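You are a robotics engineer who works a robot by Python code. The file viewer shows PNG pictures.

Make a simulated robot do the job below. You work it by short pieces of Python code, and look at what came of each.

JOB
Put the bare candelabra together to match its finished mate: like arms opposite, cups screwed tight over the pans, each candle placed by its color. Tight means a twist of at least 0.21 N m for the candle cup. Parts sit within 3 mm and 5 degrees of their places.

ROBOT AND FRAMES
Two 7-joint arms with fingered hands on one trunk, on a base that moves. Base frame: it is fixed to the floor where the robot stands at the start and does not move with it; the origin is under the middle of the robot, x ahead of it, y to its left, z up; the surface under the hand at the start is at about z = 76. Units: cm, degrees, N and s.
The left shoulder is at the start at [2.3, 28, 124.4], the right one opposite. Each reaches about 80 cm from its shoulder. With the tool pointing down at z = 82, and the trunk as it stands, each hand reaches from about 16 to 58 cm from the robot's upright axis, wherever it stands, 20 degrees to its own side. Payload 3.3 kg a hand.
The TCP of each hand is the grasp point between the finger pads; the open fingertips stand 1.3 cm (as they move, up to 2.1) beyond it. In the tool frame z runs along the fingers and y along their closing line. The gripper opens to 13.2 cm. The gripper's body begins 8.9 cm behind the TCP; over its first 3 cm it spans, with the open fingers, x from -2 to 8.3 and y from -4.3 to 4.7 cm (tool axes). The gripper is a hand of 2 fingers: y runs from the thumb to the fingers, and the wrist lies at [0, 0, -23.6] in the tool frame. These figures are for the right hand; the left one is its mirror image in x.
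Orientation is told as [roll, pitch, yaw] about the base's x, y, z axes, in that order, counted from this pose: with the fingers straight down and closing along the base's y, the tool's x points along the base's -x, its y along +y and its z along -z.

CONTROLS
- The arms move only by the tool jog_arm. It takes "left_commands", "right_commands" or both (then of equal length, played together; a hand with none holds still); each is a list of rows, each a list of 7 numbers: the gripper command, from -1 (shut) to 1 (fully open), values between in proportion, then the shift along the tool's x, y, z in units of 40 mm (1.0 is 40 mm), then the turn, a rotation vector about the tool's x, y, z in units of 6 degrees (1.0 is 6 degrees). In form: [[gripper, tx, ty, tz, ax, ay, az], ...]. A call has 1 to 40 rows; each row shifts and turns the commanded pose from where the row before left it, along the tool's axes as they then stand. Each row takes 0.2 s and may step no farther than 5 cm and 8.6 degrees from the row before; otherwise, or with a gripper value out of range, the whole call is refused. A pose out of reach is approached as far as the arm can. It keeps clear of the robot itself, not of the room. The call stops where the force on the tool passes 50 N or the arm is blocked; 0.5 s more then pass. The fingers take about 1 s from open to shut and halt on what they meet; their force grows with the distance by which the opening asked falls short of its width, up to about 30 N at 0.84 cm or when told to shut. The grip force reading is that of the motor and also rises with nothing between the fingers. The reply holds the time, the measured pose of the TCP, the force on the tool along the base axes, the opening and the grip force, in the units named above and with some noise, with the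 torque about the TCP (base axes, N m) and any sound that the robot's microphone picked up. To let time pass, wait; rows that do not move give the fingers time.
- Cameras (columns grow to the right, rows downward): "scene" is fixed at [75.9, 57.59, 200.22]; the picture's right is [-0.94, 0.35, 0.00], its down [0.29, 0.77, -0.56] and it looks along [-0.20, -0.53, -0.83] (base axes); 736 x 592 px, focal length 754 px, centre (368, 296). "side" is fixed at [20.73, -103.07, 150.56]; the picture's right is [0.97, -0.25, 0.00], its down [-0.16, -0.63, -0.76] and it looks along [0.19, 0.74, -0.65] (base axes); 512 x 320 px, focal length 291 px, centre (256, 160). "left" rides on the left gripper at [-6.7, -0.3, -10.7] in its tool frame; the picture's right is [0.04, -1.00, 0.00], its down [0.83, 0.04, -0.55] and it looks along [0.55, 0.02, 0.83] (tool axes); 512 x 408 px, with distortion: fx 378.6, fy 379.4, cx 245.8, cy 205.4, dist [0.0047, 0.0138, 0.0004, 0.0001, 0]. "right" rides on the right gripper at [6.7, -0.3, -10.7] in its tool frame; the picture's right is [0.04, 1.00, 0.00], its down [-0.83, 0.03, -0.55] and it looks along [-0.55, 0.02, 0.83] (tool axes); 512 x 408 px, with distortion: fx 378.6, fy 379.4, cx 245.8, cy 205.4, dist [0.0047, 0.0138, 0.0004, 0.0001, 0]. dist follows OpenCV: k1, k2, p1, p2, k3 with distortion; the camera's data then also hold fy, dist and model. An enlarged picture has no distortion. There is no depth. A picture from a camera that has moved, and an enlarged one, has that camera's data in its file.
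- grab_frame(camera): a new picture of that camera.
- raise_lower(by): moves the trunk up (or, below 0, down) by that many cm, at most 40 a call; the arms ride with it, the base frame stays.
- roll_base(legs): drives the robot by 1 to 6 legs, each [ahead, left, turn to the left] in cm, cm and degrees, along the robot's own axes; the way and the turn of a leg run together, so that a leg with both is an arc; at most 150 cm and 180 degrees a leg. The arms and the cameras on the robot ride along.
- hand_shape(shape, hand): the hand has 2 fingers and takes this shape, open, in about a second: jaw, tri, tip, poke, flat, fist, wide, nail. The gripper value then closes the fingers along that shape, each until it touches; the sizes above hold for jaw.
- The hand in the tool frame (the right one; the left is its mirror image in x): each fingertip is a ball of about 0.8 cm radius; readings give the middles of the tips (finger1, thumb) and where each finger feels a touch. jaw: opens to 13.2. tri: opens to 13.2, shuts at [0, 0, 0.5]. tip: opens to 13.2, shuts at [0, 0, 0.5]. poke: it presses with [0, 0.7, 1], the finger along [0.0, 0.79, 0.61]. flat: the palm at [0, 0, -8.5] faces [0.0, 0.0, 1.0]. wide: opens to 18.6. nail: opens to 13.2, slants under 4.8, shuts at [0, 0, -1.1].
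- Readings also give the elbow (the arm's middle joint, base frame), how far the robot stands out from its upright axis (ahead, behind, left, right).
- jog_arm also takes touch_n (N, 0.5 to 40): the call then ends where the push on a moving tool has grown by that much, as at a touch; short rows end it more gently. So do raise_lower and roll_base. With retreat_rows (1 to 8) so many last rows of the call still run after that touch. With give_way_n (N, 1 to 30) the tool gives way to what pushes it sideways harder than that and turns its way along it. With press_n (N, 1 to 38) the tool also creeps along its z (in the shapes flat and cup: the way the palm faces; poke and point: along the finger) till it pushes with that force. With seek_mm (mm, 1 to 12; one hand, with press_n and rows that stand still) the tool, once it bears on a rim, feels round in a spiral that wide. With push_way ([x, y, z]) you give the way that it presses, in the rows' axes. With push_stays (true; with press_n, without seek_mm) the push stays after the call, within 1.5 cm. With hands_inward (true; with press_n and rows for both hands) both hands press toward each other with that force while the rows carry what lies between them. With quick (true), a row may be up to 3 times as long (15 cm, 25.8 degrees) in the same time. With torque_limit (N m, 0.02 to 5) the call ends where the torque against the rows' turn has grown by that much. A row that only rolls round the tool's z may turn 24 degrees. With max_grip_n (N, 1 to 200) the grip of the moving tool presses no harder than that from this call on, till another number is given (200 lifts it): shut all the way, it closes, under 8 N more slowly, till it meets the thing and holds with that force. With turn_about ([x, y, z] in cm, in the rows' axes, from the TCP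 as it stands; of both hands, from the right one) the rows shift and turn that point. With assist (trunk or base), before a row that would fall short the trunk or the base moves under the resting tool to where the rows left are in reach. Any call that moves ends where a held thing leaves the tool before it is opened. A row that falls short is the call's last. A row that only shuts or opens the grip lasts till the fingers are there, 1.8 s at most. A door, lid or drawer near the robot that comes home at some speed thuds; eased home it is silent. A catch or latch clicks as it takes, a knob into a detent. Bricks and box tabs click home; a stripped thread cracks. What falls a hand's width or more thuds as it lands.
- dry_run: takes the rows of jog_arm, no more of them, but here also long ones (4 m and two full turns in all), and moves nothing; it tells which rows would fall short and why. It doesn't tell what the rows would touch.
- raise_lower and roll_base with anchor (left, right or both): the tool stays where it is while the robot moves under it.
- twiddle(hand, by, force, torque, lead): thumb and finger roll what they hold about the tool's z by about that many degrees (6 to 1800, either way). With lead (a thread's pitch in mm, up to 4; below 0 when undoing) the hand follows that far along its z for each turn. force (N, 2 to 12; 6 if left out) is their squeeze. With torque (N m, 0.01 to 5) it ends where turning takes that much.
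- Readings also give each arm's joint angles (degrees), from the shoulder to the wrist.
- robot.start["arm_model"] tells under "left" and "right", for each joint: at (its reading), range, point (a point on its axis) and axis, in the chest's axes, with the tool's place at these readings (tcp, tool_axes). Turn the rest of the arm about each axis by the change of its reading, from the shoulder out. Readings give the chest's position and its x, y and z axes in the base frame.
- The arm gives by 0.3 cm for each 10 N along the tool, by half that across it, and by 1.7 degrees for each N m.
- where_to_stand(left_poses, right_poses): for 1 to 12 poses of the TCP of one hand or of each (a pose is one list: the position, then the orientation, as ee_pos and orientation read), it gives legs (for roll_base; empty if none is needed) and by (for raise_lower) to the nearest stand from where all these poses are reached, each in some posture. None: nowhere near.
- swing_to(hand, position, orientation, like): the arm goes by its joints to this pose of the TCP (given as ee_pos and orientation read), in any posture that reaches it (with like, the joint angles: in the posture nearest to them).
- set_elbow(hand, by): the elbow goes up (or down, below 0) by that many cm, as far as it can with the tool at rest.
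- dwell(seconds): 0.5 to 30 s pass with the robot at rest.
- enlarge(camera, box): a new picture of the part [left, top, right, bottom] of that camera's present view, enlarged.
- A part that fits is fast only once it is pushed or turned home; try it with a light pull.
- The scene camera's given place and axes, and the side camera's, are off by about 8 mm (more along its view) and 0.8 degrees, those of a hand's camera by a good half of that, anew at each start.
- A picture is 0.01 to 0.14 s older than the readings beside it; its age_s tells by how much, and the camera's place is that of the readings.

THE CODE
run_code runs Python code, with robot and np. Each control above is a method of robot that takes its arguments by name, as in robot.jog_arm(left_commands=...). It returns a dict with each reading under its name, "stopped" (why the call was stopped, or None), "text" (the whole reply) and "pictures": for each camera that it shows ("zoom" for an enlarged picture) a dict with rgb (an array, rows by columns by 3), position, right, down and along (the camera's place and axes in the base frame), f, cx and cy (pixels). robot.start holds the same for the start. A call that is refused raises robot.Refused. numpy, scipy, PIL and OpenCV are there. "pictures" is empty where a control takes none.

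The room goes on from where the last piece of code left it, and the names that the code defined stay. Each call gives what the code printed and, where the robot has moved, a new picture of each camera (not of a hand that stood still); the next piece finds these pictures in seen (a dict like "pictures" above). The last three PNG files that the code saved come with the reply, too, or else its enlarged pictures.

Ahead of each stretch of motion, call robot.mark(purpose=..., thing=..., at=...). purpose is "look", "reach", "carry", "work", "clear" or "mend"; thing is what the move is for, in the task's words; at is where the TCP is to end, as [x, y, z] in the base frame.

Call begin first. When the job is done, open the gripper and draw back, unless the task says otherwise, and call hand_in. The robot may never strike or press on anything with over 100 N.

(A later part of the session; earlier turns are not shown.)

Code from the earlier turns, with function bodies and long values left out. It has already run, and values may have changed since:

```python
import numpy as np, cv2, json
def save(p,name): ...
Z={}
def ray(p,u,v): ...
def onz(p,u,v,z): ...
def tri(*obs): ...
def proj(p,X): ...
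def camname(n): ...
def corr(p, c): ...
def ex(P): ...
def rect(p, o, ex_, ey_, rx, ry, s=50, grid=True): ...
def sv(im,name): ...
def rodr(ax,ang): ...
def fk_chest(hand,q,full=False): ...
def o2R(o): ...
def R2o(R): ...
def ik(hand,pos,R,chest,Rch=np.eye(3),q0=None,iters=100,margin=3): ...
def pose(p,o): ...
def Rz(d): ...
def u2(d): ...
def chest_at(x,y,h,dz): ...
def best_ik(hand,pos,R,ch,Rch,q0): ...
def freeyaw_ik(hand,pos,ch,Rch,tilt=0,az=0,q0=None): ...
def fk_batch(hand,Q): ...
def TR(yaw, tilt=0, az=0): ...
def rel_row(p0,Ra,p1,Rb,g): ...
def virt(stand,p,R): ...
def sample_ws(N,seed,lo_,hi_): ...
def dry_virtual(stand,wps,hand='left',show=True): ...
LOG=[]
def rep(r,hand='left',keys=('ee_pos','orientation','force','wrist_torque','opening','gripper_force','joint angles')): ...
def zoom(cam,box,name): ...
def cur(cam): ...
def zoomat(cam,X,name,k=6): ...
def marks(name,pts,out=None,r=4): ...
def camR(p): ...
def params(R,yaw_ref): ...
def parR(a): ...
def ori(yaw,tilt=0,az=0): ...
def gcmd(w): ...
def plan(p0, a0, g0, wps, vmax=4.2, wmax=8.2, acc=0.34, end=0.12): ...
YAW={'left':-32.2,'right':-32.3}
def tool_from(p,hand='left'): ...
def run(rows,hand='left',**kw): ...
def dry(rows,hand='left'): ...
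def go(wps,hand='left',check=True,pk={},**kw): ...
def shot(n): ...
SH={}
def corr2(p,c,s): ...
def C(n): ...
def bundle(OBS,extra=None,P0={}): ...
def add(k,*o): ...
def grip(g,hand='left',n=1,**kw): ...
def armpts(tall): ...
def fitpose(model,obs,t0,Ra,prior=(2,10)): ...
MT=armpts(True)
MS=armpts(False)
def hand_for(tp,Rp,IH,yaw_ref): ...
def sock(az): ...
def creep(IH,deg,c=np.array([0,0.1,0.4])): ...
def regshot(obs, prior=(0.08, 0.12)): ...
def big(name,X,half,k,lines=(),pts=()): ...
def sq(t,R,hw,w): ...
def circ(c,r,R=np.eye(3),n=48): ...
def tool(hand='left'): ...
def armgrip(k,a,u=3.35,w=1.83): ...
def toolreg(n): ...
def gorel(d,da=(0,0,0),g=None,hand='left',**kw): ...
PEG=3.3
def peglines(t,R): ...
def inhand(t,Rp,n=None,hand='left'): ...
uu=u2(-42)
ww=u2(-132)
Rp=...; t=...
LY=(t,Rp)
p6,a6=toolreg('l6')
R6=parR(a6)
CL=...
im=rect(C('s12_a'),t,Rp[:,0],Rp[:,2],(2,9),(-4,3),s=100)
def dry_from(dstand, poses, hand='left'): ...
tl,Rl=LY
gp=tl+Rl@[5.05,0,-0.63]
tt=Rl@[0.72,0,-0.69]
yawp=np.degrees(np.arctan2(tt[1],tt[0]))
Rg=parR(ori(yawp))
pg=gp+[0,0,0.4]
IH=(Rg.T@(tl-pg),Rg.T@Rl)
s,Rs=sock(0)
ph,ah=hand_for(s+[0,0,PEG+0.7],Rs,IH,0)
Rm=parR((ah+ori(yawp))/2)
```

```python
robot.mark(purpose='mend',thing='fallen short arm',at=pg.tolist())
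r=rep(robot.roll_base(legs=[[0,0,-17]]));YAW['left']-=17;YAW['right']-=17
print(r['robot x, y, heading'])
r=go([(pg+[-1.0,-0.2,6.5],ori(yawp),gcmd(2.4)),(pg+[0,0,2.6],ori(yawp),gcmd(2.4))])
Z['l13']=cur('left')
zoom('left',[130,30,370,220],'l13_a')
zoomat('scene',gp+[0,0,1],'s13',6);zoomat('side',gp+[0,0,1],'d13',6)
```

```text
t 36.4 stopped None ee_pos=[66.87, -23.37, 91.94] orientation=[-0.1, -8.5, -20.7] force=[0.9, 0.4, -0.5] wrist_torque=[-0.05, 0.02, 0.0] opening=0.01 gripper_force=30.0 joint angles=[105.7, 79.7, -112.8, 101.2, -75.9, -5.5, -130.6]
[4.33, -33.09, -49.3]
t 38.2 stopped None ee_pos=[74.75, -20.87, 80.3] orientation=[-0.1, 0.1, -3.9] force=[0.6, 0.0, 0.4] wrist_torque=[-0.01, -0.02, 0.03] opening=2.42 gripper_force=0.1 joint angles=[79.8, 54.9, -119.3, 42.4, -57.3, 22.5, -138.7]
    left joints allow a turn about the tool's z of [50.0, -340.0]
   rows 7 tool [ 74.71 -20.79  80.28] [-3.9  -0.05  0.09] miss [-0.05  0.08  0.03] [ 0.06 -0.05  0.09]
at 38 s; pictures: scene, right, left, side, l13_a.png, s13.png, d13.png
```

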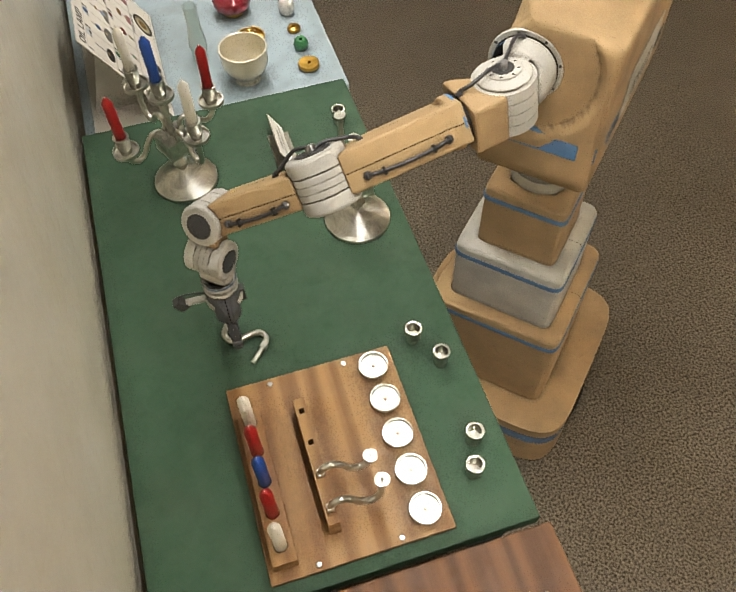

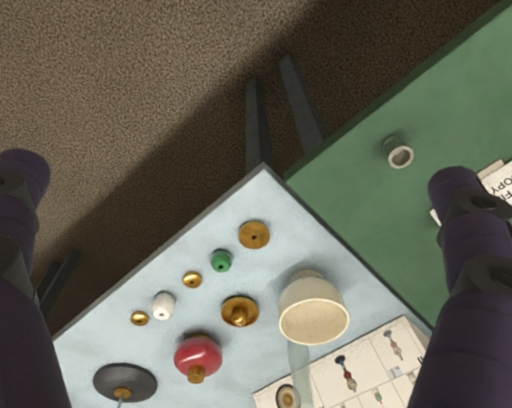

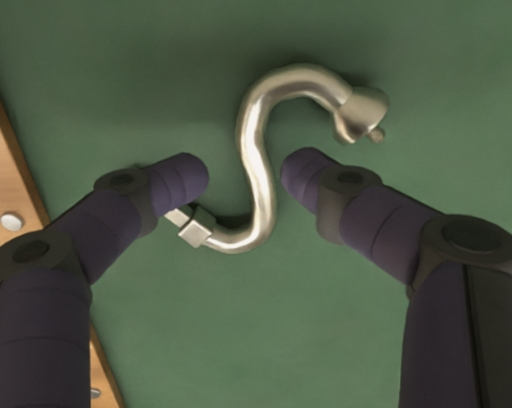

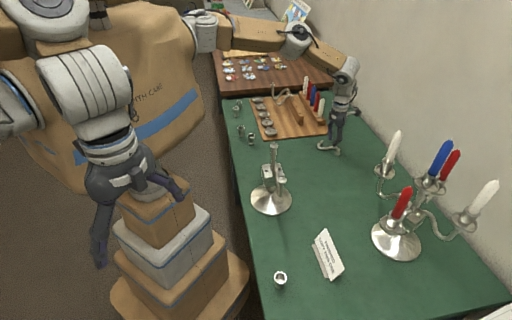

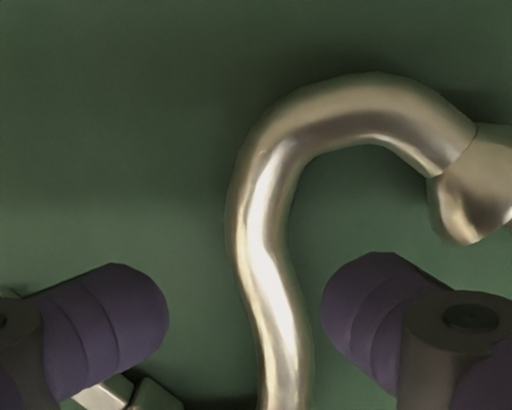

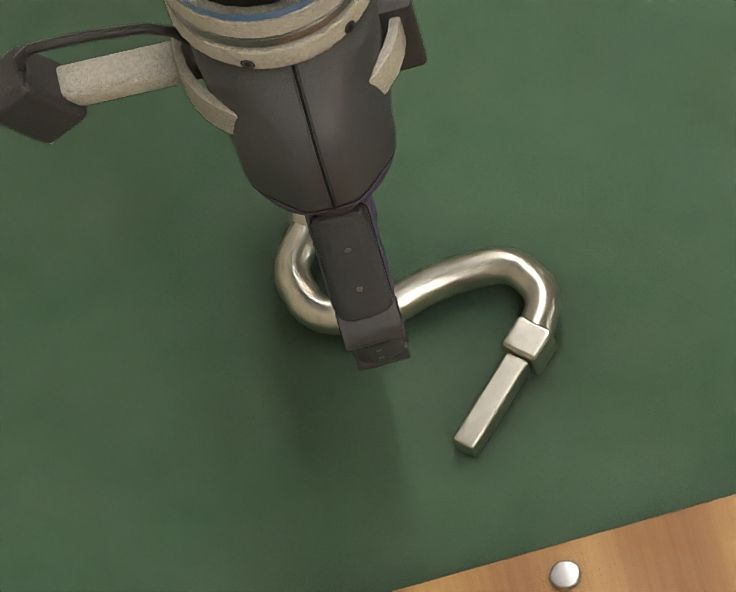

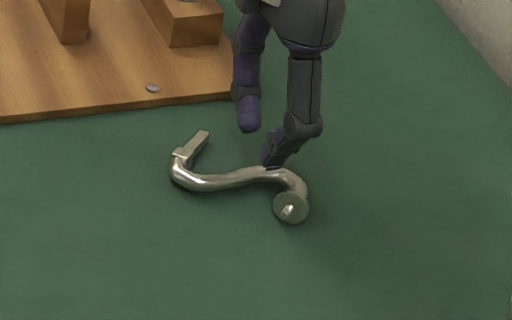

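```python
zoom('left',[150,185,236,253],'l13_c');zoom('left',[315,80,401,148],'l13_s')
p0,a0=tool();print(p0,a0)
SH['l13']=np.r_[p0-tool_from(Z['l13'])[0],0,0,0]
zt=77.25;o=np.array([p0[0],p0[1],zt]);ex_=u2(a0[0]);ey_=u2(a0[0]+90)
ims=[]
for n in ['l13','s12_a']:
    im=rect(C(n),o,ex_,ey_,(-7,4),(-6,5),s=50);ims.append(im)
sv(np.hstack(ims),'rect1')
sv(np.hstack([Z['l13_c']['rgb'],Z['l13_s']['rgb']]).astype(np.uint8),'cmp')
```

```text
[ 74.71 -20.79  80.28] [-3.9  -0.05  0.09]
at 38 s; pictures: l13_s.png, rect1.png, cmp.png
```

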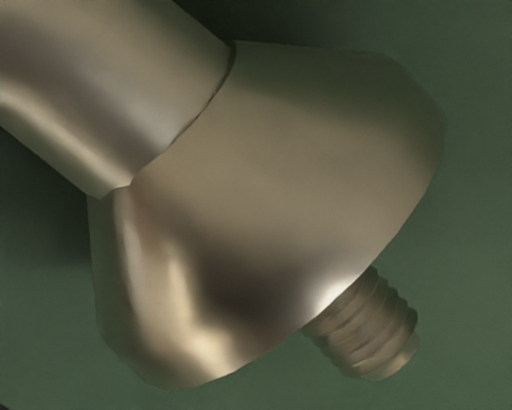

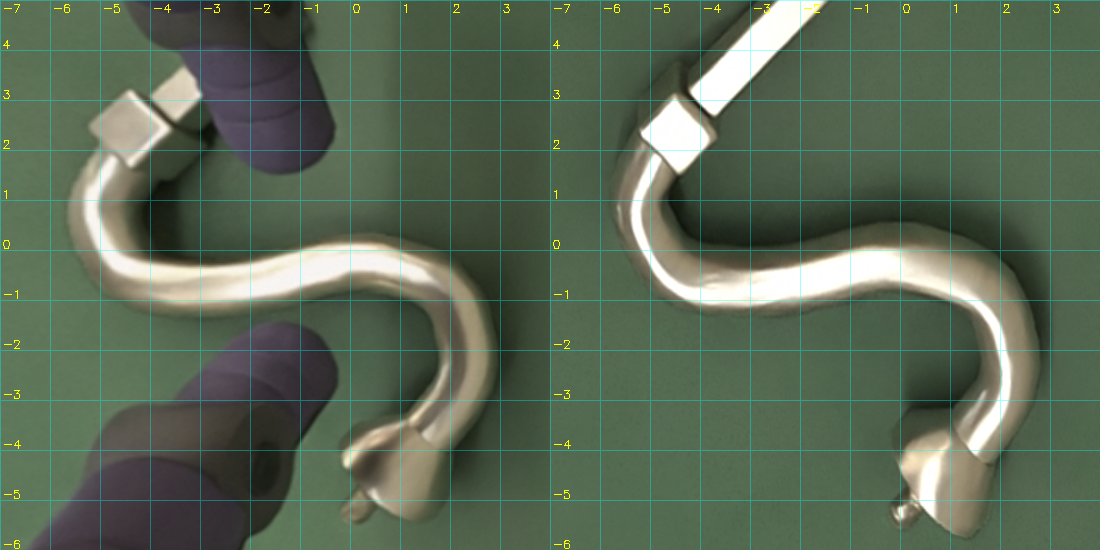

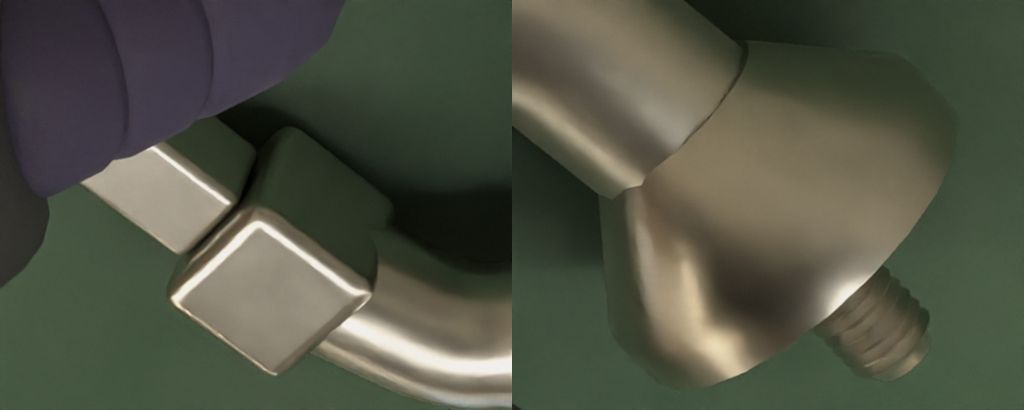

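```python
tg=p0-0.22*ey_
r=go([(np.r_[tg[:2],78.6],None,gcmd(2.3)),(np.r_[tg[:2],77.35],None)],pk=dict(vmax=0.7,acc=0.3),touch_n=2.5)
print(r['left_fingertips'])
Z['l14']=cur('left');zoom('left',[160,110,330,245],'l14_a')
zoomat('side',gp+[0,0,1],'d14',6)
```

```text
t 40.8 stopped stopped in row 8 (left hand): the force on the tool changed by as much as was asked; the commanded pose now lies on the row's line, as far along as the tool got ee_pos=[74.67, -20.96, 77.52] orientation=[-0.1, 0.0, -3.9] force=[-0.3, 0.4, 1.3] wrist_torque=[0.01, -0.01, 0.06] opening=2.39 gripper_force=0.0 joint angles=[73.7, 50.1, -120.6, 34.5, -52.3, 27.0, -137.7]
    left_touch [[0.0, 1.77, 1.38], [-0.31, -3.02, 0.13]]
    left joints allow a turn about the tool's z of [50.0, -320.0]
    stopped in row 8 (left hand) the force on the tool changed by as much as was asked; the commanded pose now lies on the row's line, as far along as the tool got
   rows 8 tool [ 74.68 -20.97  77.48] [-3.88 -0.04  0.01] miss [-0.01  0.03  0.13] [ 0.02  0.02 -0.08]
[[0.0, 1.89, 0.5], [0.03, -2.02, 0.44]]
at 41 s; pictures: scene, left, side, l14_a.png, d14.png
```

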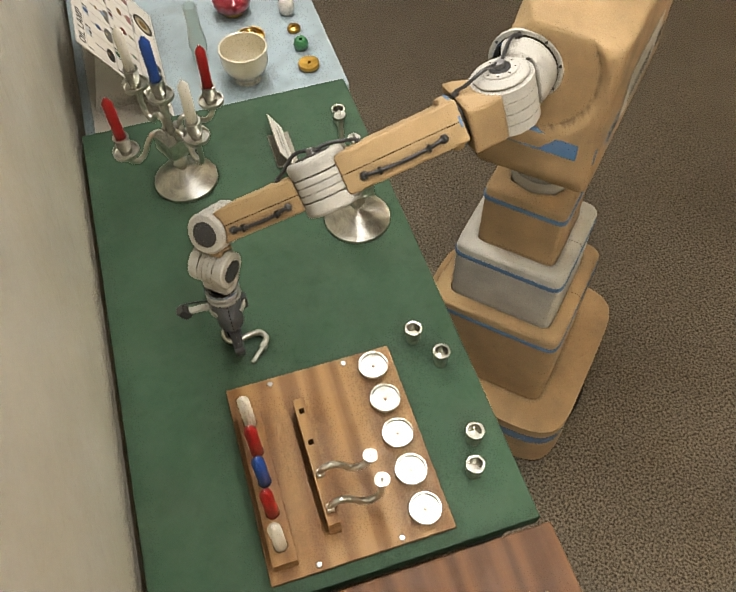

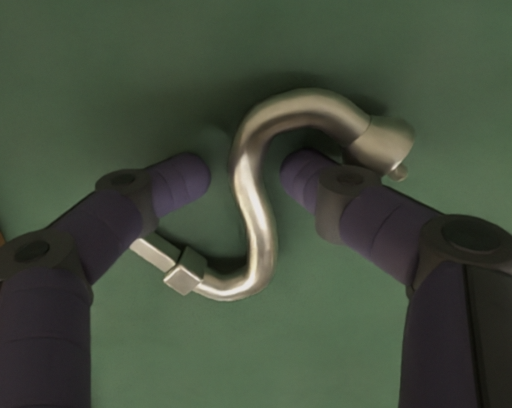

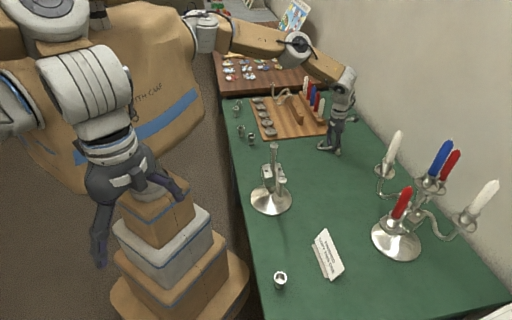

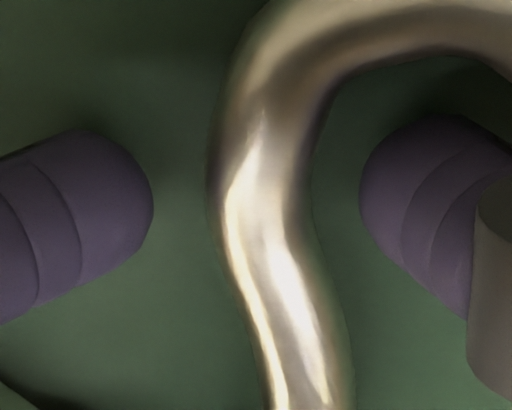

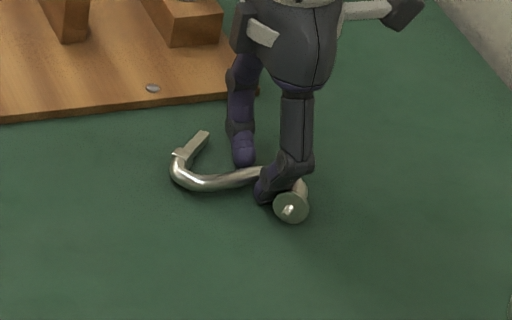

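```python
r=grip(-1,max_grip_n=10);print(r['left_fingertips'])
Z['l15']=cur('left');zoom('left',[160,110,330,245],'l15_a')
```

```text
t 42.6 stopped None ee_pos=[74.73, -21.04, 77.3] orientation=[-0.1, 0.0, -3.9] force=[-0.1, -0.1, 0.0] wrist_torque=[0.0, -0.03, -0.03] opening=1.01 gripper_force=10.4 joint angles=[73.9, 50.5, -120.2, 35.4, -52.5, 26.3, -137.6]
    left_mean force [0.08, 0.43, 0.88]
    left_touch [[-0.01, 0.57, 0.42], [-0.03, -0.53, 0.49]]
    right_mean force [-0.05, -0.09, -0.08]
    left joints allow a turn about the tool's z of [50.0, -320.0]
[[-0.06, 1.22, 0.42], [-0.02, -1.25, 0.38]]
at 43 s; pictures: scene, left, side, l15_a.png
```

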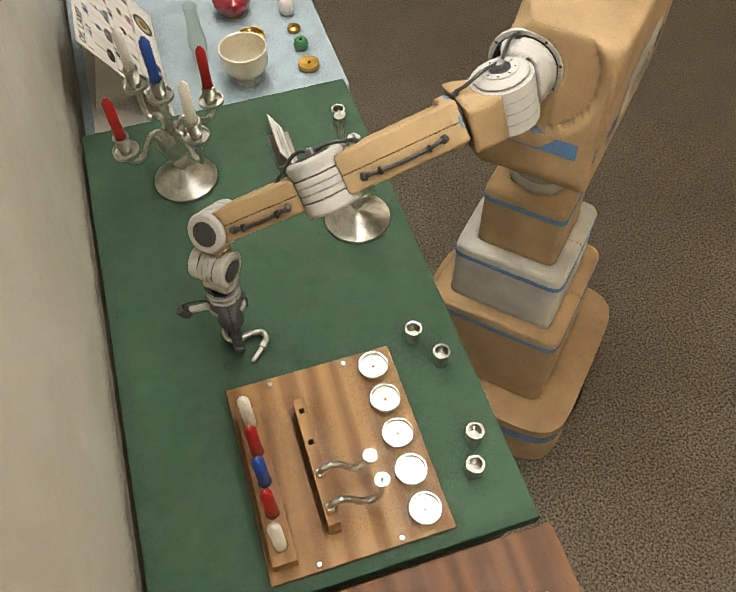

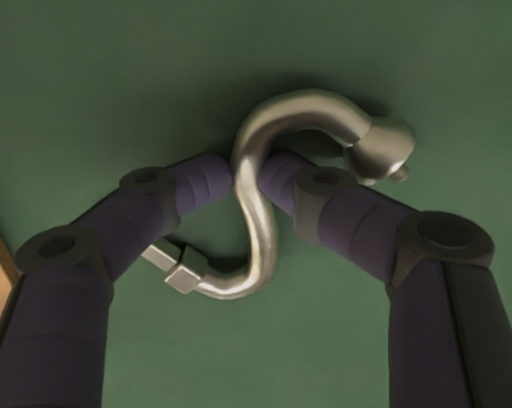

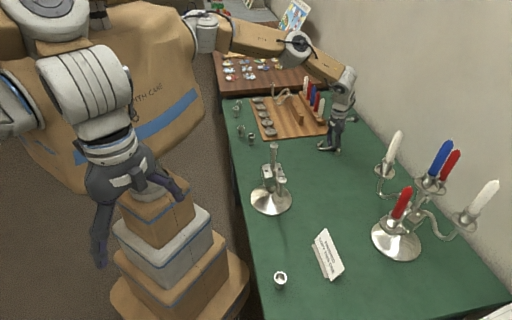

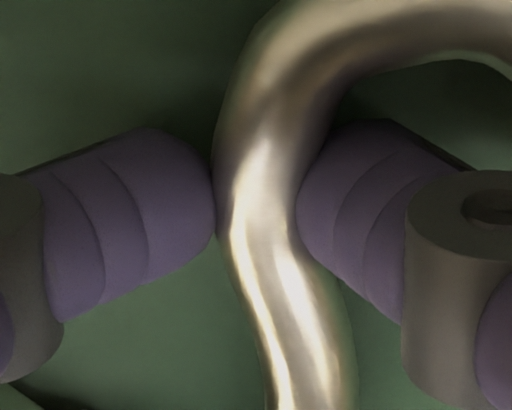

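```python
r=gorel([0,0,2.2],pk=dict(vmax=0.8),check=False);print(r['left_fingertips'])
Z['l16']=cur('left');zoom('left',[160,110,330,245],'l16_a')
zoom('left',[140,230,226,298],'l16_c');zoom('left',[335,115,421,183],'l16_s')
sv(np.hstack([Z['l15']['rgb'],Z['l16']['rgb']]).astype(np.uint8),'cmp0')
sv(np.hstack([Z['l16_c']['rgb'],Z['l16_s']['rgb']]).astype(np.uint8),'cmp')
```

```text
t 44.4 stopped None ee_pos=[74.65, -21.17, 79.63] orientation=[-0.1, 0.0, -3.9] force=[0.1, -0.2, -2.1] wrist_torque=[0.03, -0.05, 0.0] opening=1.0 gripper_force=10.1 joint angles=[78.6, 54.2, -119.1, 41.9, -56.3, 22.5, -138.1]
    left_touch [[0.0, 0.6, 0.57], [0.03, -0.59, 0.51]]
    left joints allow a turn about the tool's z of [50.0, -340.0]
   rows 6 tool [ 74.6  -21.12  79.65] [-3.88 -0.04 -0.02] miss [-0.07 -0.07  0.06] [ 0.05  0.04 -0.05]
[[-0.06, 1.22, 0.42], [-0.02, -1.25, 0.38]]
at 44 s; pictures: scene, left, side, l16_s.png, cmp0.png, cmp.png
```

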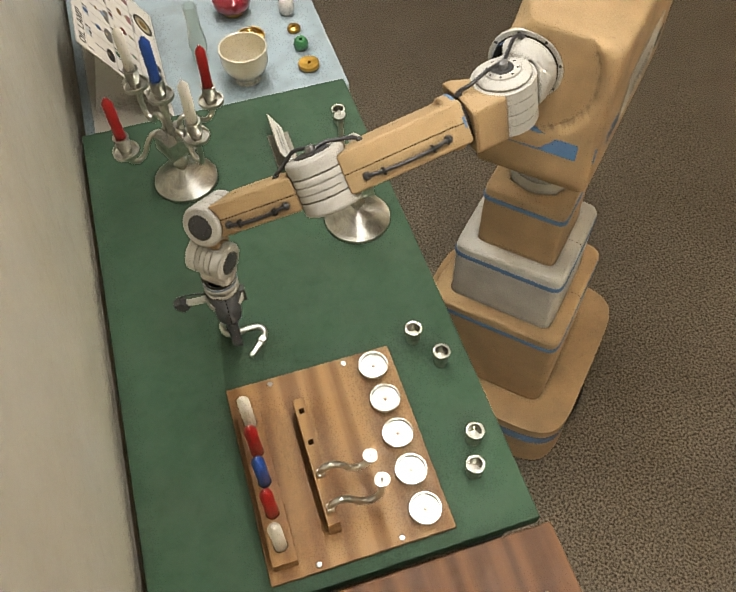

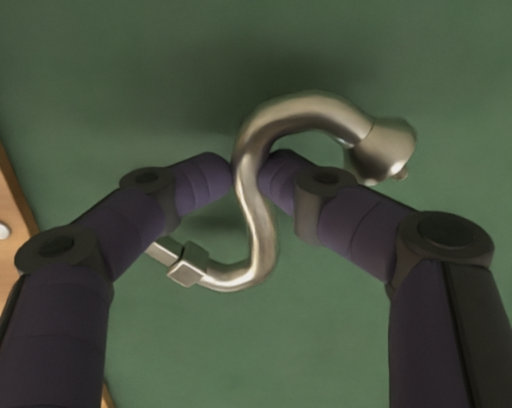

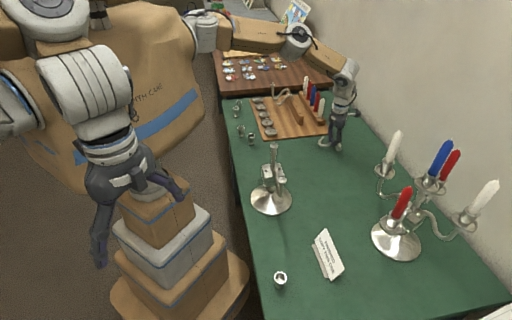

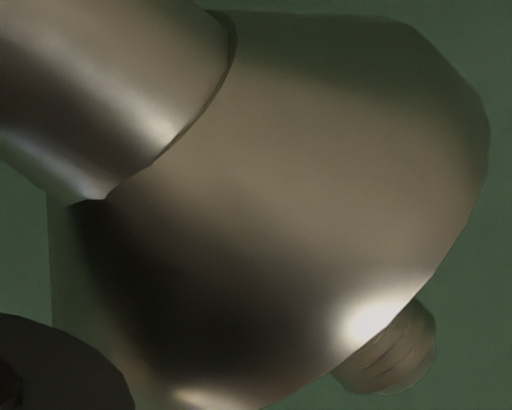

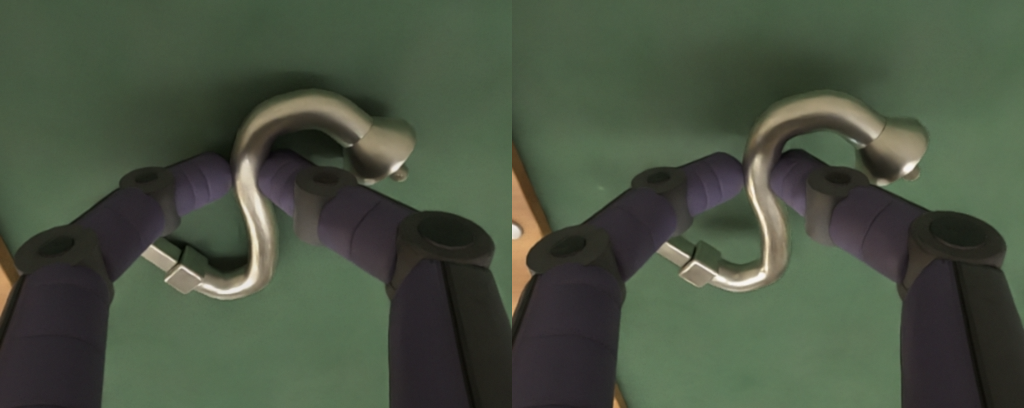

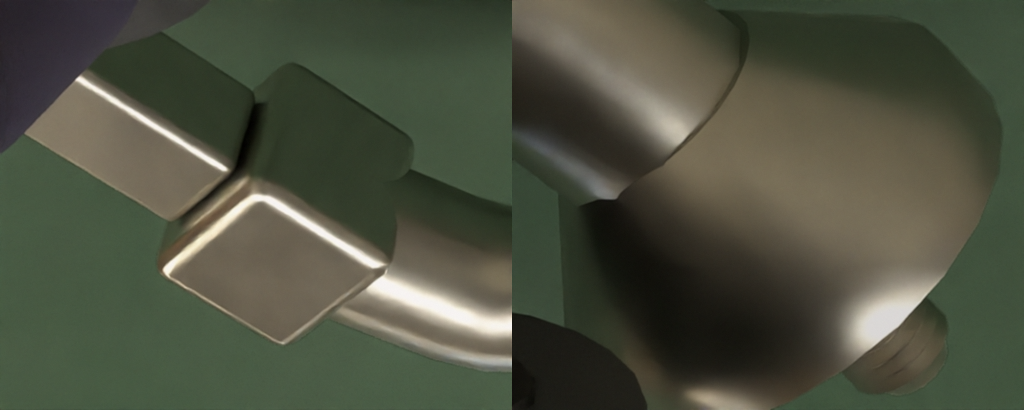

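```python
for i,n in enumerate(['l17','l18']):
    r=rep(robot.dwell(seconds=1.2));print(r['left_fingertips'])
    Z[n]=cur('left');zoom('left',[140,230,226,298],n+'_c');zoom('left',[335,115,421,183],n+'_s');zoom('left',[160,110,330,245],n+'_a')
    if r['left_opening']<0.5: break
sv(np.vstack([np.hstack([Z[n+k]['rgb'] for k in ('_c','_s','_a')]) for n in ['l16','l17','l18'] if n in Z]).astype(np.uint8),'cmp')
```

```text
t 45.6 stopped None ee_pos=[74.63, -21.17, 79.61] orientation=[-0.1, 0.0, -3.9] force=[-0.4, 0.1, -1.7] wrist_torque=[-0.04, -0.01, 0.01] opening=1.0 gripper_force=9.9 joint angles=[78.6, 54.3, -119.0, 42.0, -56.3, 22.4, -138.0]
    left_mean force [-0.14, -0.15, -1.18]
    left_touch [[-0.06, 0.55, 0.53], [-0.02, -0.69, 0.49]]
    right_mean force [0.1, -0.02, 0.19]
[[-0.06, 1.22, 0.42], [-0.02, -1.25, 0.38]]
t 46.8 stopped None ee_pos=[74.63, -21.16, 79.61] orientation=[-0.1, 0.0, -3.9] force=[-0.6, -0.2, -2.1] wrist_torque=[0.02, -0.01, -0.01] opening=1.0 gripper_force=10.3 joint angles=[78.6, 54.3, -119.0, 42.0, -56.3, 22.4, -138.0]
    left_mean force [-0.07, -0.02, -1.23]
    left_touch [[0.04, 0.58, 0.47], [0.01, -0.6, 0.46]]
    right_mean force [0.06, -0.16, -0.33]
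[[-0.06, 1.22, 0.42], [-0.02, -1.25, 0.38]]
at 47 s; pictures: scene, side, l18_s.png, l18_a.png, cmp.png
```

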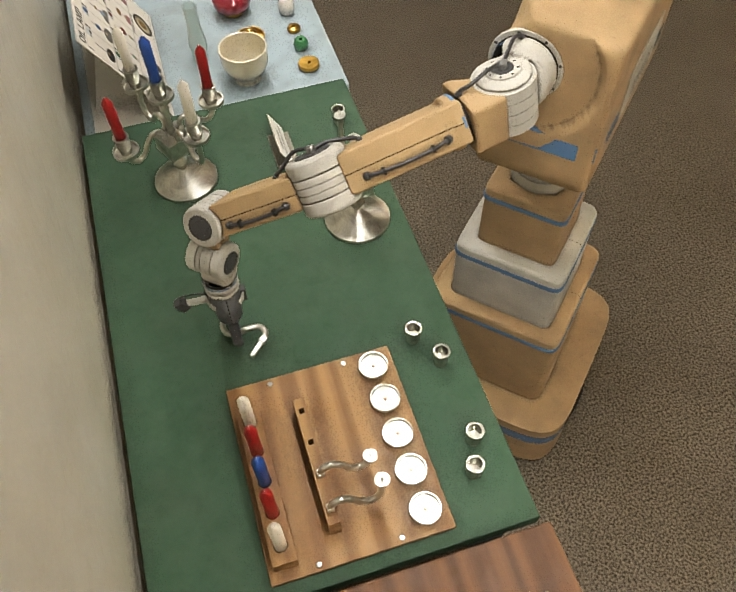

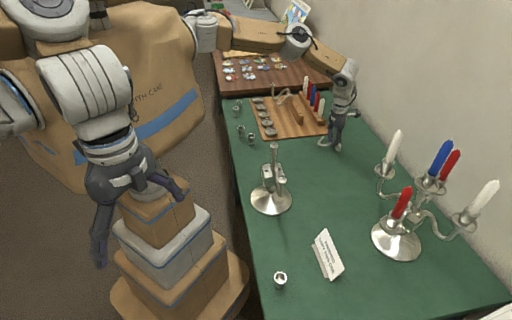

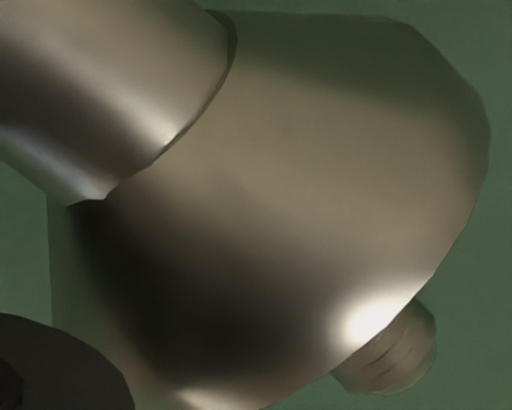

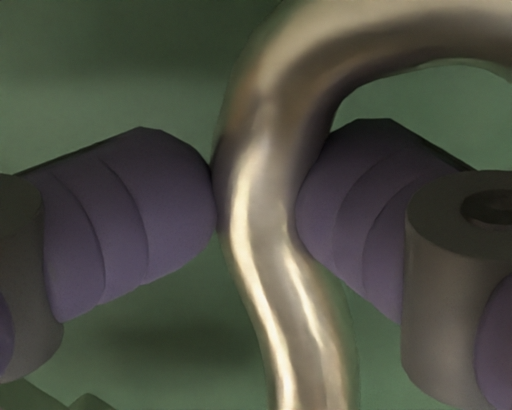

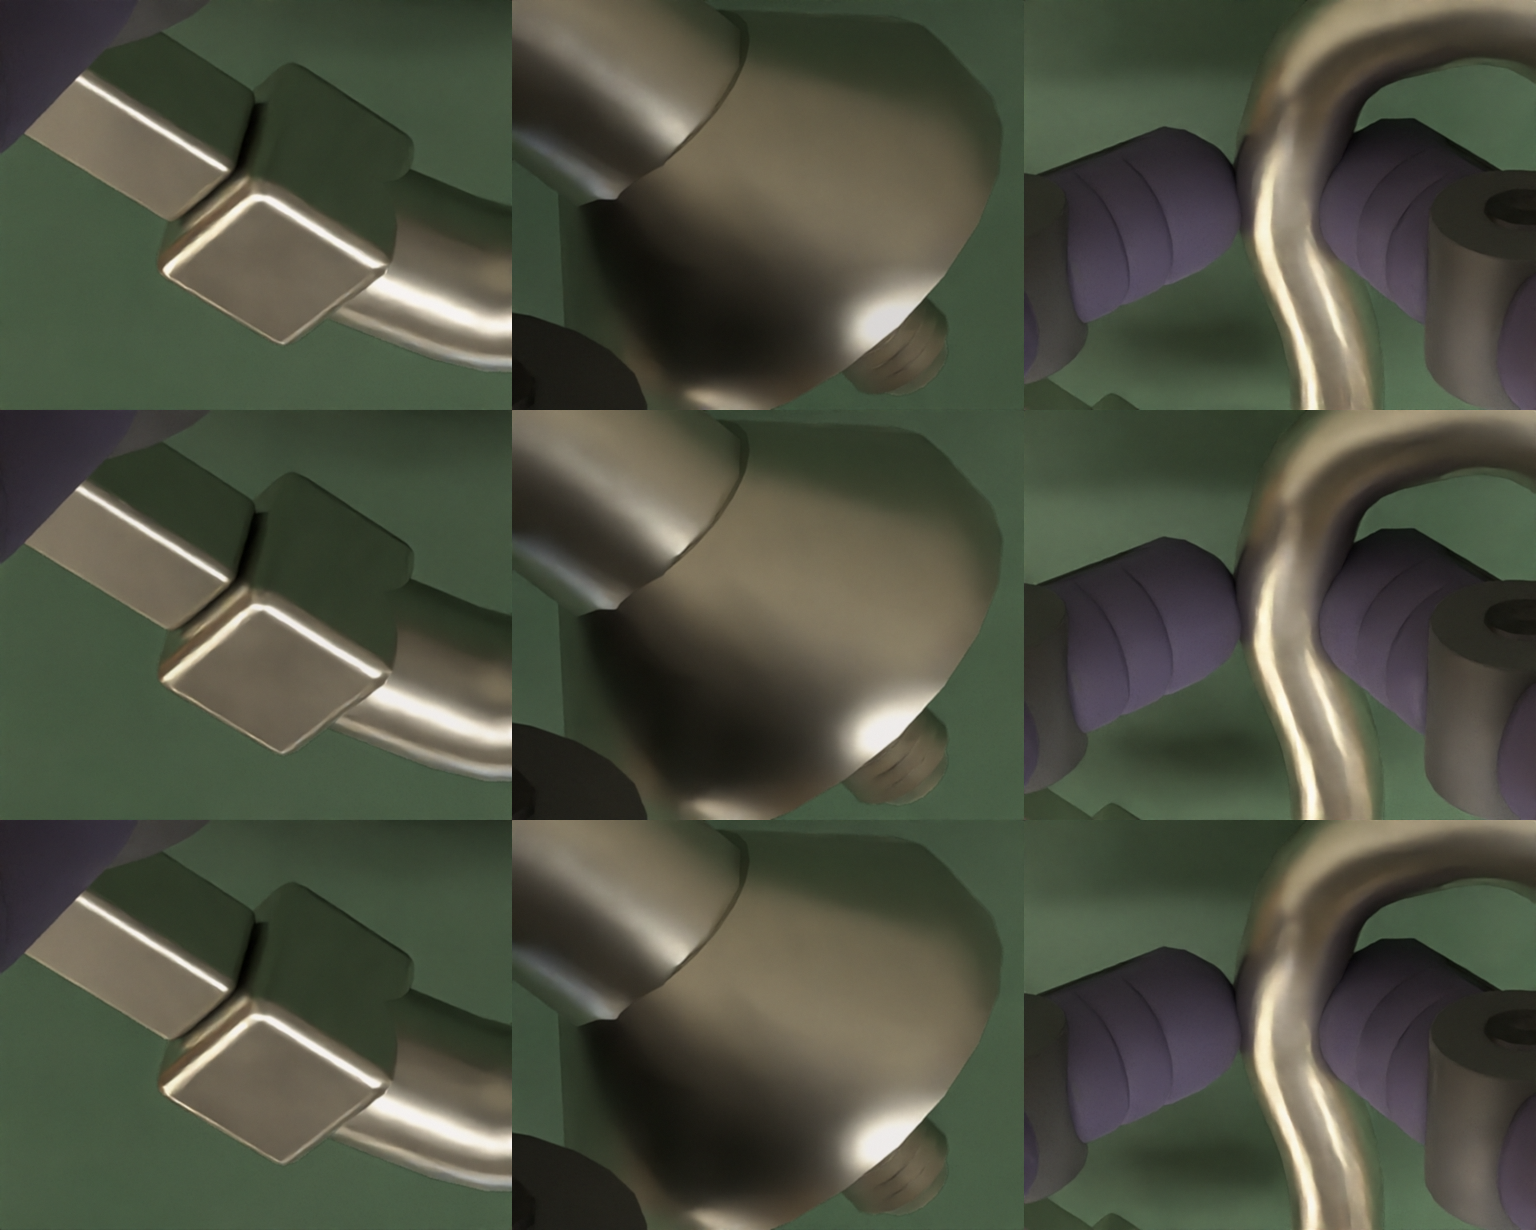

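```python
zoomat('scene',[73,-20,79],'s18',6);zoomat('side',[73,-20,79],'d18',6)
p0,a0=tool();SH['l18']=np.r_[p0-tool_from(Z['l18'])[0],0,0,0]
```

```text
at 47 s; pictures: s18.png, d18.png
```

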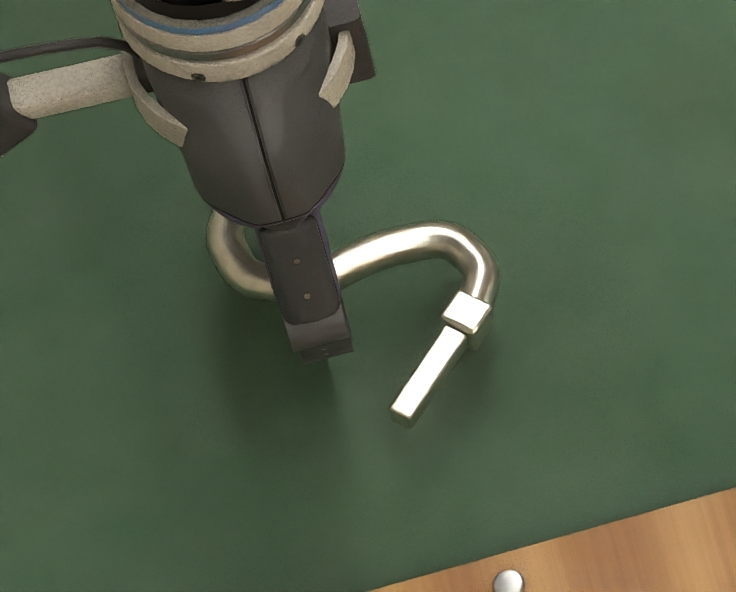

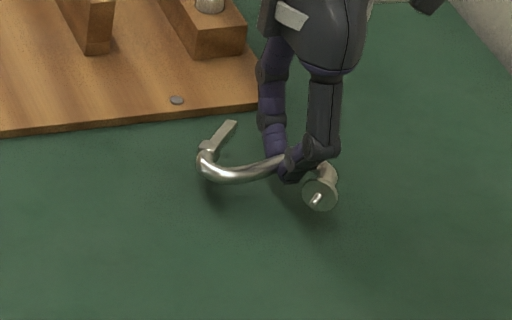

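```python
t,Rp=fitpose(MS,[('bo+','l18_c',256,190),('bi+','l18_c',163,270),('ci+','l18_c',283,343),('co+','l18_c',387,268),('bo-','l18_c',292,67),('co-','l18_c',410,140),('tip','l18_s',398,362,12),
 ('bo+','s18',444,318),('bi+','s18',473,333),('ci+','s18',489,306),('co+','s18',459,293),('po+','s18',391,410),('pi+','s18',411,419),('tip','d18',315,201),('disc','d18',319,195),('po+','d18',237,122),('pi+','d18',227,120)],tl+[0,0,2.2],Rl,prior=(5,30))
IH=inhand(t,Rp,'l18');print(IH,IH[1].T@(np.array([0,0,0.4])-IH[0]))
ph,ah=hand_for(s+[0,0,PEG+0.7],Rs,IH,36);print(ph,ah,parR(ah))
FING={'f1':[(0,1.22,0.42),(0,3.0,-0.95),(0,4.25,-4.15)],'th':[(0,-1.25,0.38),(0,-2.25,-1.7),(0,-4.45,-4.0)]}
for k,v in FING.items():
    v=np.array(v);L=np.vstack([np.linspace(v[0],v[1],4),np.linspace(v[1],v[2],6)])
    print(k,np.round((L-IH[0])@IH[1],2).tolist())
```

```text
res [('bo+', 'l18_c', [-18.6, -10.3]), ('bi+', 'l18_c', [-18.8, -11.2]), ('ci+', 'l18_c', [0.6, -3.0]), ('co+', 'l18_c', [-7.2, -1.6]), ('bo-', 'l18_c', [-16.9, -9.5]), ('co-', 'l18_c', [-1.3, 2.7]), ('tip', 'l18_s', [1.4, 13.4]), ('bo+', 's18', [-3.6, -0.7]), ('bi+', 's18', [-0.7, 0.1]), ('ci+', 's18', [2.2, -2.1]), ('co+', 's18', [0.3, -4.9]), ('po+', 's18', [0.2, -3.0]), ('pi+', 's18', [1.7, -1.3]), ('tip', 'd18', [-0.6, 1.7]), ('disc', 'd18', [1.2, -0.7]), ('po+', 'd18', [-1.3, 2.1]), ('pi+', 'd18', [-1.5, 1.8])]
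  pose [ 70.84 -17.88  78.6 ] ypr [-46.84  -7.96  89.66]
(array([3.96, 2.97, 1.04]), array([[-0.72,  0.1 ,  0.68],
       [-0.68,  0.1 , -0.73],
       [-0.14, -0.99, -0.01]])) [ 4.96 -0.05 -0.52]
[ 49.83 -41.57  93.39] [ 30.68 -87.54  19.16] [[-0.72 -0.67 -0.21]
 [ 0.15  0.15 -0.98]
 [ 0.68 -0.73 -0.01]]
f1 [[4.13, 0.05, -1.42], [3.79, 0.57, -1.85], [3.46, 1.08, -2.28], [3.12, 1.59, -2.71], [3.12, 1.59, -2.71], [3.04, 2.25, -2.89], [2.96, 2.9, -3.06], [2.88, 3.56, -3.24], [2.8, 4.22, -3.42], [2.72, 4.88, -3.6]]
th [[5.81, -0.15, 0.39], [6.13, 0.5, 0.64], [6.45, 1.16, 0.89], [6.77, 1.81, 1.13], [6.77, 1.81, 1.13], [7.13, 2.22, 1.46], [7.49, 2.63, 1.78], [7.85, 3.04, 2.11], [8.21, 3.46, 2.43], [8.57, 3.87, 2.76]]
at 47 s; pictures: none, as the robot has not moved
```

```python
for M in (MT,MS):
    for k in M:
        if k[0]=='b': M[k][2]=0.12
robot.mark(purpose='carry',thing='first short arm',at=(ph-[0,0,4]).tolist())
p0,a0=tool()
wps=[(p0+[-1.5,-1.5,4.5],a0+0.12*(ah-a0)),((64,-32,91),a0+0.6*(ah-a0)),(ph+[4.5,0.8,1.0],a0+0.95*(ah-a0)),(ph+[1.2,0,0.5],ah)]
r=go(wps,pk=dict(vmax=2.4,wmax=5.5,acc=0.15,end=0.08))
if r:
    print(r['left_fingertips'])
    Z['l19']=cur('left');zoom('left',[140,230,226,298],'l19_c');zoom('left',[335,115,421,183],'l19_s')
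    sv(np.hstack([Z['l19_c']['rgb'],Z['l19_s']['rgb']]).astype(np.uint8),'cmp')
    zoomat('side',[48,-42,93],'d19',6);zoomat('scene',[48,-42,93],'s19',6)
```

```text
t 53.0 stopped None ee_pos=[51.1, -41.55, 93.9] orientation=[-89.2, 42.9, -12.0] force=[-0.3, -0.8, -1.3] wrist_torque=[0.02, -0.03, -0.02] opening=0.99 gripper_force=10.2 joint angles=[36.2, 71.0, -103.1, 91.9, 50.9, 38.8, -69.9]
    left_touch [[0.08, 0.59, 0.63], [-0.11, -0.55, 0.59]]
    left joints allow a turn about the tool's z of [110.0, -250.0]
   rows 26 tool [ 51.05 -41.5   93.86] [ 30.41 -87.23  19.35] miss [ 0.02  0.07 -0.03] [-0.28  0.31  0.19]
[[-0.06, 1.22, 0.42], [-0.02, -1.25, 0.38]]
at 53 s; pictures: scene, left, side, cmp.png, d19.png, s19.png
```

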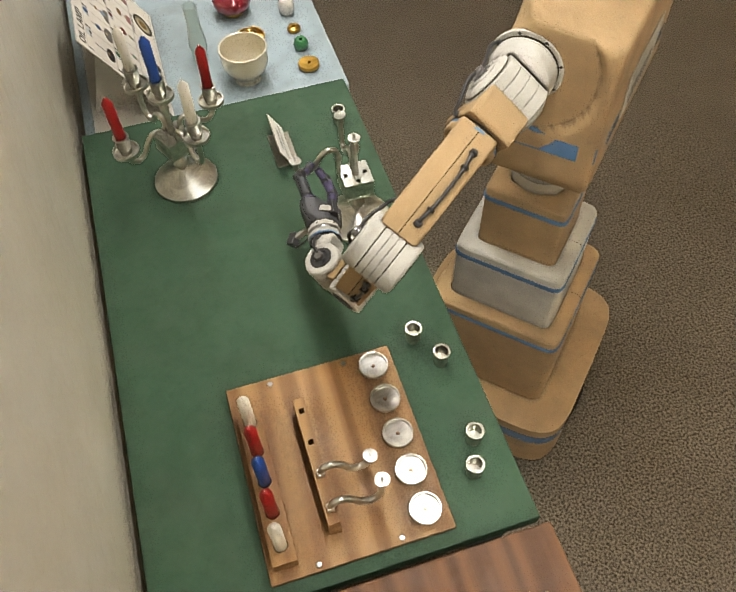

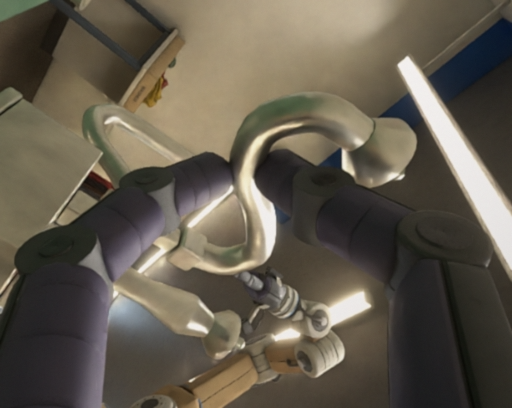

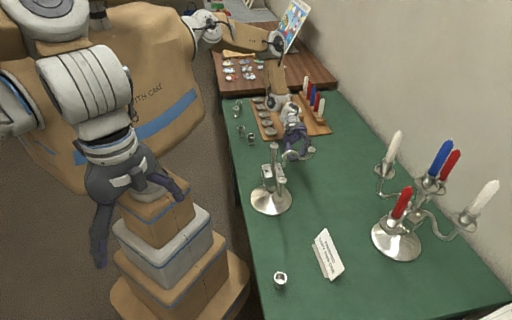

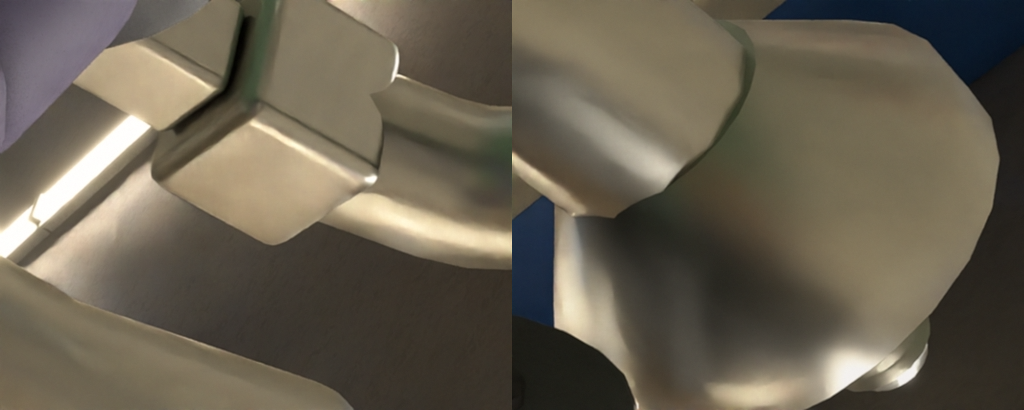

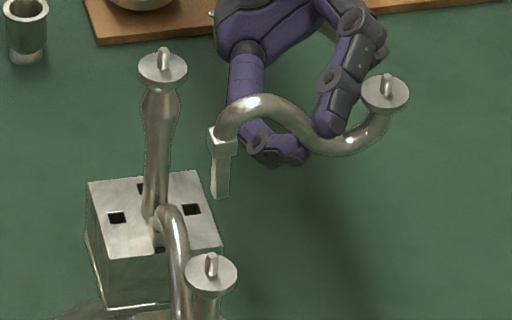

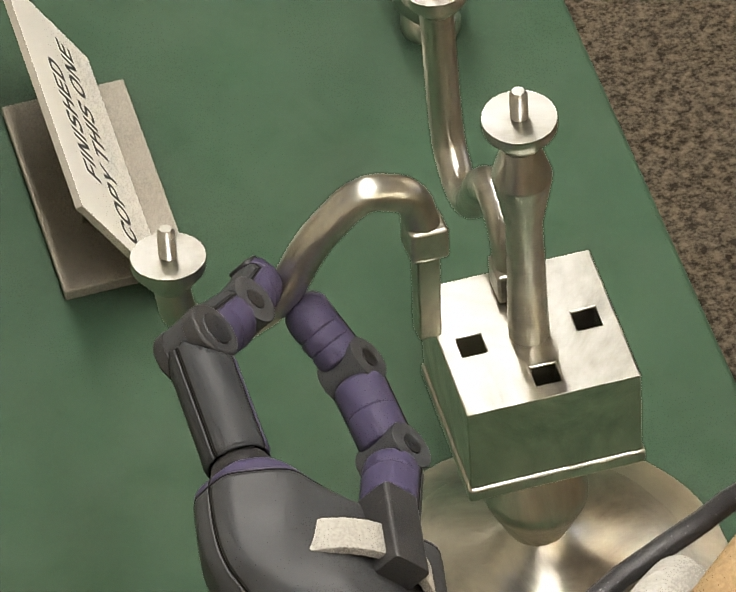

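```python
p0,a0=tool();SH['l19']=np.r_[p0-tool_from(Z['l19'])[0],0,0,0]
R_=parR(a0)
t,Rp=fitpose(MS,[('co+','s19',414,236),('ci+','s19',447,228),('bo+','s19',417,262),('bi+','s19',449,254),('po+','s19',421,338),('pi+','s19',440,334),('tip','s19',166,229),('disc','s19',167,256),
 ('ci-','d19',216,143),('co-','d19',237,141),('bi-','d19',215,158),('bo-','d19',236,156),('pi-','d19',216,198),('po-','d19',229,196),('tip','d19',387,77),('disc','d19',384,92)],p0+R_@IH[0],R_@IH[1],prior=(5,30))
print('tip',t+Rp@[0,0,-PEG],'hole',s)
print('hole now',tri((C('s19'),471,345.5),(C('d19'),191.5,209)))
IH=inhand(t,Rp,'l19');print(IH,IH[1].T@(np.array([0,0,0.4])-IH[0]))
L=peglines(t,Rp)+[(sq(s,Rs,.46,0),(0,255,255))]
sv(np.hstack([big('d19',t-[0,0,2],60,5,L),big('s19',t-[0,0,2],100,3,L)]),'ov')
ph,ah=hand_for(s+[0,0,PEG+0.35],Rs,IH,36);print(ph,ah,parR(ah),p0,a0)
for k,v in FING.items():
    v=np.array(v);L=np.vstack([np.linspace(v[0],v[1],4),np.linspace(v[1],v[2],6)])
    print(k,np.round((L-IH[0])@IH[1],2).tolist())
```

```text
res [('co+', 's19', [-0.8, -0.5]), ('ci+', 's19', [-0.0, -0.0]), ('bo+', 's19', [-2.9, -0.1]), ('bi+', 's19', [-1.3, 0.4]), ('po+', 's19', [-0.5, 0.9]), ('pi+', 's19', [2.5, -0.1]), ('tip', 's19', [-0.4, -0.1]), ('disc', 's19', [0.9, -0.3]), ('ci-', 'd19', [-1.1, 0.9]), ('co-', 'd19', [-0.2, -1.3]), ('bi-', 'd19', [-0.9, 0.6]), ('bo-', 'd19', [-0.2, -1.6]), ('pi-', 'd19', [-2.0, 2.0]), ('po-', 'd19', [-0.9, 1.3]), ('tip', 'd19', [0.4, -0.9]), ('disc', 'd19', [1.0, -0.8])]
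  pose [ 45.96 -42.1   94.22] ypr [-1.55 -3.47  5.56]
tip [ 46.17 -41.78  90.94] hole [ 44.8  -41.54  89.91]
hole now (array([ 44.81, -41.52,  89.89]), [0.01, 0.01])
(array([3.8 , 3.02, 1.67]), array([[-0.68,  0.2 ,  0.71],
       [-0.71,  0.07, -0.7 ],
       [-0.19, -0.98,  0.09]])) [ 4.96  0.27 -0.69]
[ 49.87 -41.26  92.82] [ 29.89 -91.99  25.33] [[-0.66 -0.7  -0.26]
 [ 0.25  0.12 -0.96]
 [ 0.71 -0.7   0.09]] [ 51.05 -41.5   93.86] [ 30.41 -87.23  19.35]
f1 [[4.09, 0.34, -1.55], [3.75, 0.83, -2.01], [3.42, 1.32, -2.46], [3.08, 1.8, -2.92], [3.08, 1.8, -2.92], [3.03, 2.45, -3.16], [2.97, 3.09, -3.39], [2.92, 3.73, -3.63], [2.86, 4.38, -3.87], [2.8, 5.02, -4.1]]
th [[5.85, 0.2, 0.18], [6.22, 0.86, 0.35], [6.59, 1.51, 0.52], [6.96, 2.17, 0.68], [6.96, 2.17, 0.68], [7.36, 2.59, 0.95], [7.76, 3.0, 1.21], [8.16, 3.42, 1.48], [8.55, 3.84, 1.74], [8.95, 4.26, 2.01]]
at 53 s; pictures: ov.png
```

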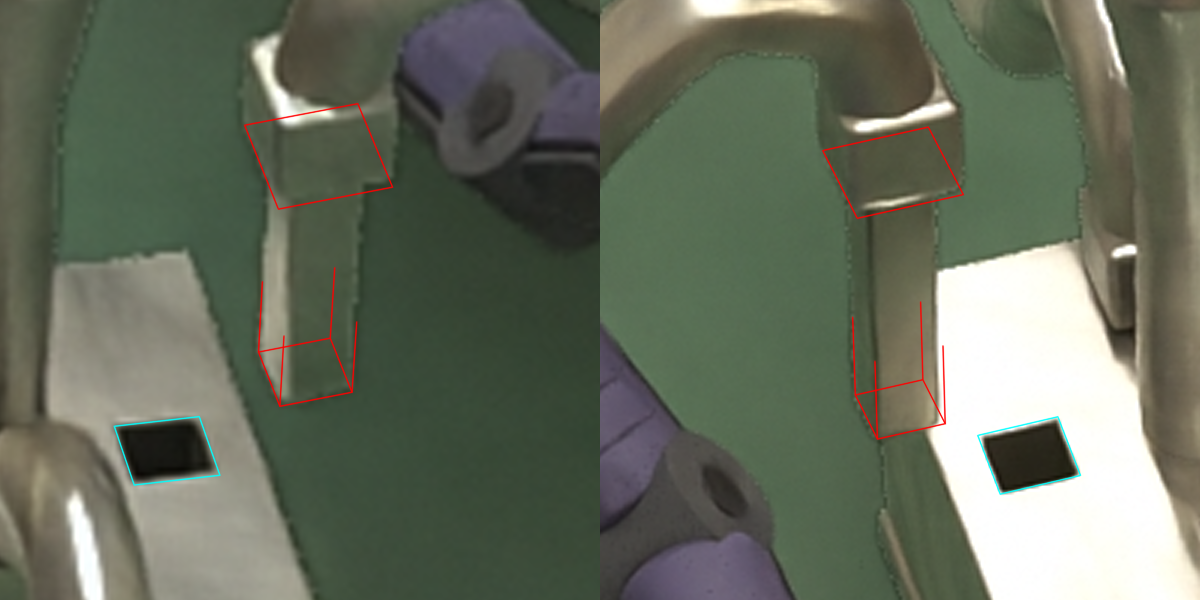

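```python
r=go([(ph,ah)],pk=dict(vmax=0.5,wmax=1.8,acc=0.25,end=0.1));print(r['left_fingertips'])
Z['l20']=cur('left')
zoomat('side',[48,-42,93],'d20',6);zoomat('scene',[48,-42,93],'s20',6)
p0,a0=tool();R_=parR(a0);t,Rp=p0+R_@IH[0],R_@IH[1]
L=peglines(t,Rp)+[(sq(s,Rs,.46,0),(0,255,255))]
sv(np.vstack([np.hstack([big('d20',s+[0,0,1.5],50,6,LL),big('s20',s+[0,0,1.5],75,4,LL)]) for LL in (L,[])]),'ov')
```

```text
t 55.0 stopped None ee_pos=[49.86, -41.17, 92.89] orientation=[-97.8, 45.3, -20.9] force=[-0.9, 0.9, -0.7] wrist_torque=[-0.01, 0.0, 0.01] opening=0.99 gripper_force=9.6 joint angles=[27.8, 63.1, -97.5, 79.9, 61.6, 46.9, -60.0]
    left_touch [[-0.01, 0.59, 0.63], [-0.1, -0.56, 0.59]]
    left joints allow a turn about the tool's z of [120.0, -310.0]
   rows 9 tool [ 49.89 -41.18  92.84] [ 30.13 -92.07  25.25] miss [0.01 0.08 0.01] [ 0.24 -0.08 -0.08]
[[-0.06, 1.22, 0.42], [-0.02, -1.25, 0.38]]
at 55 s; pictures: scene, left, side, d20.png, s20.png, ov.png
```

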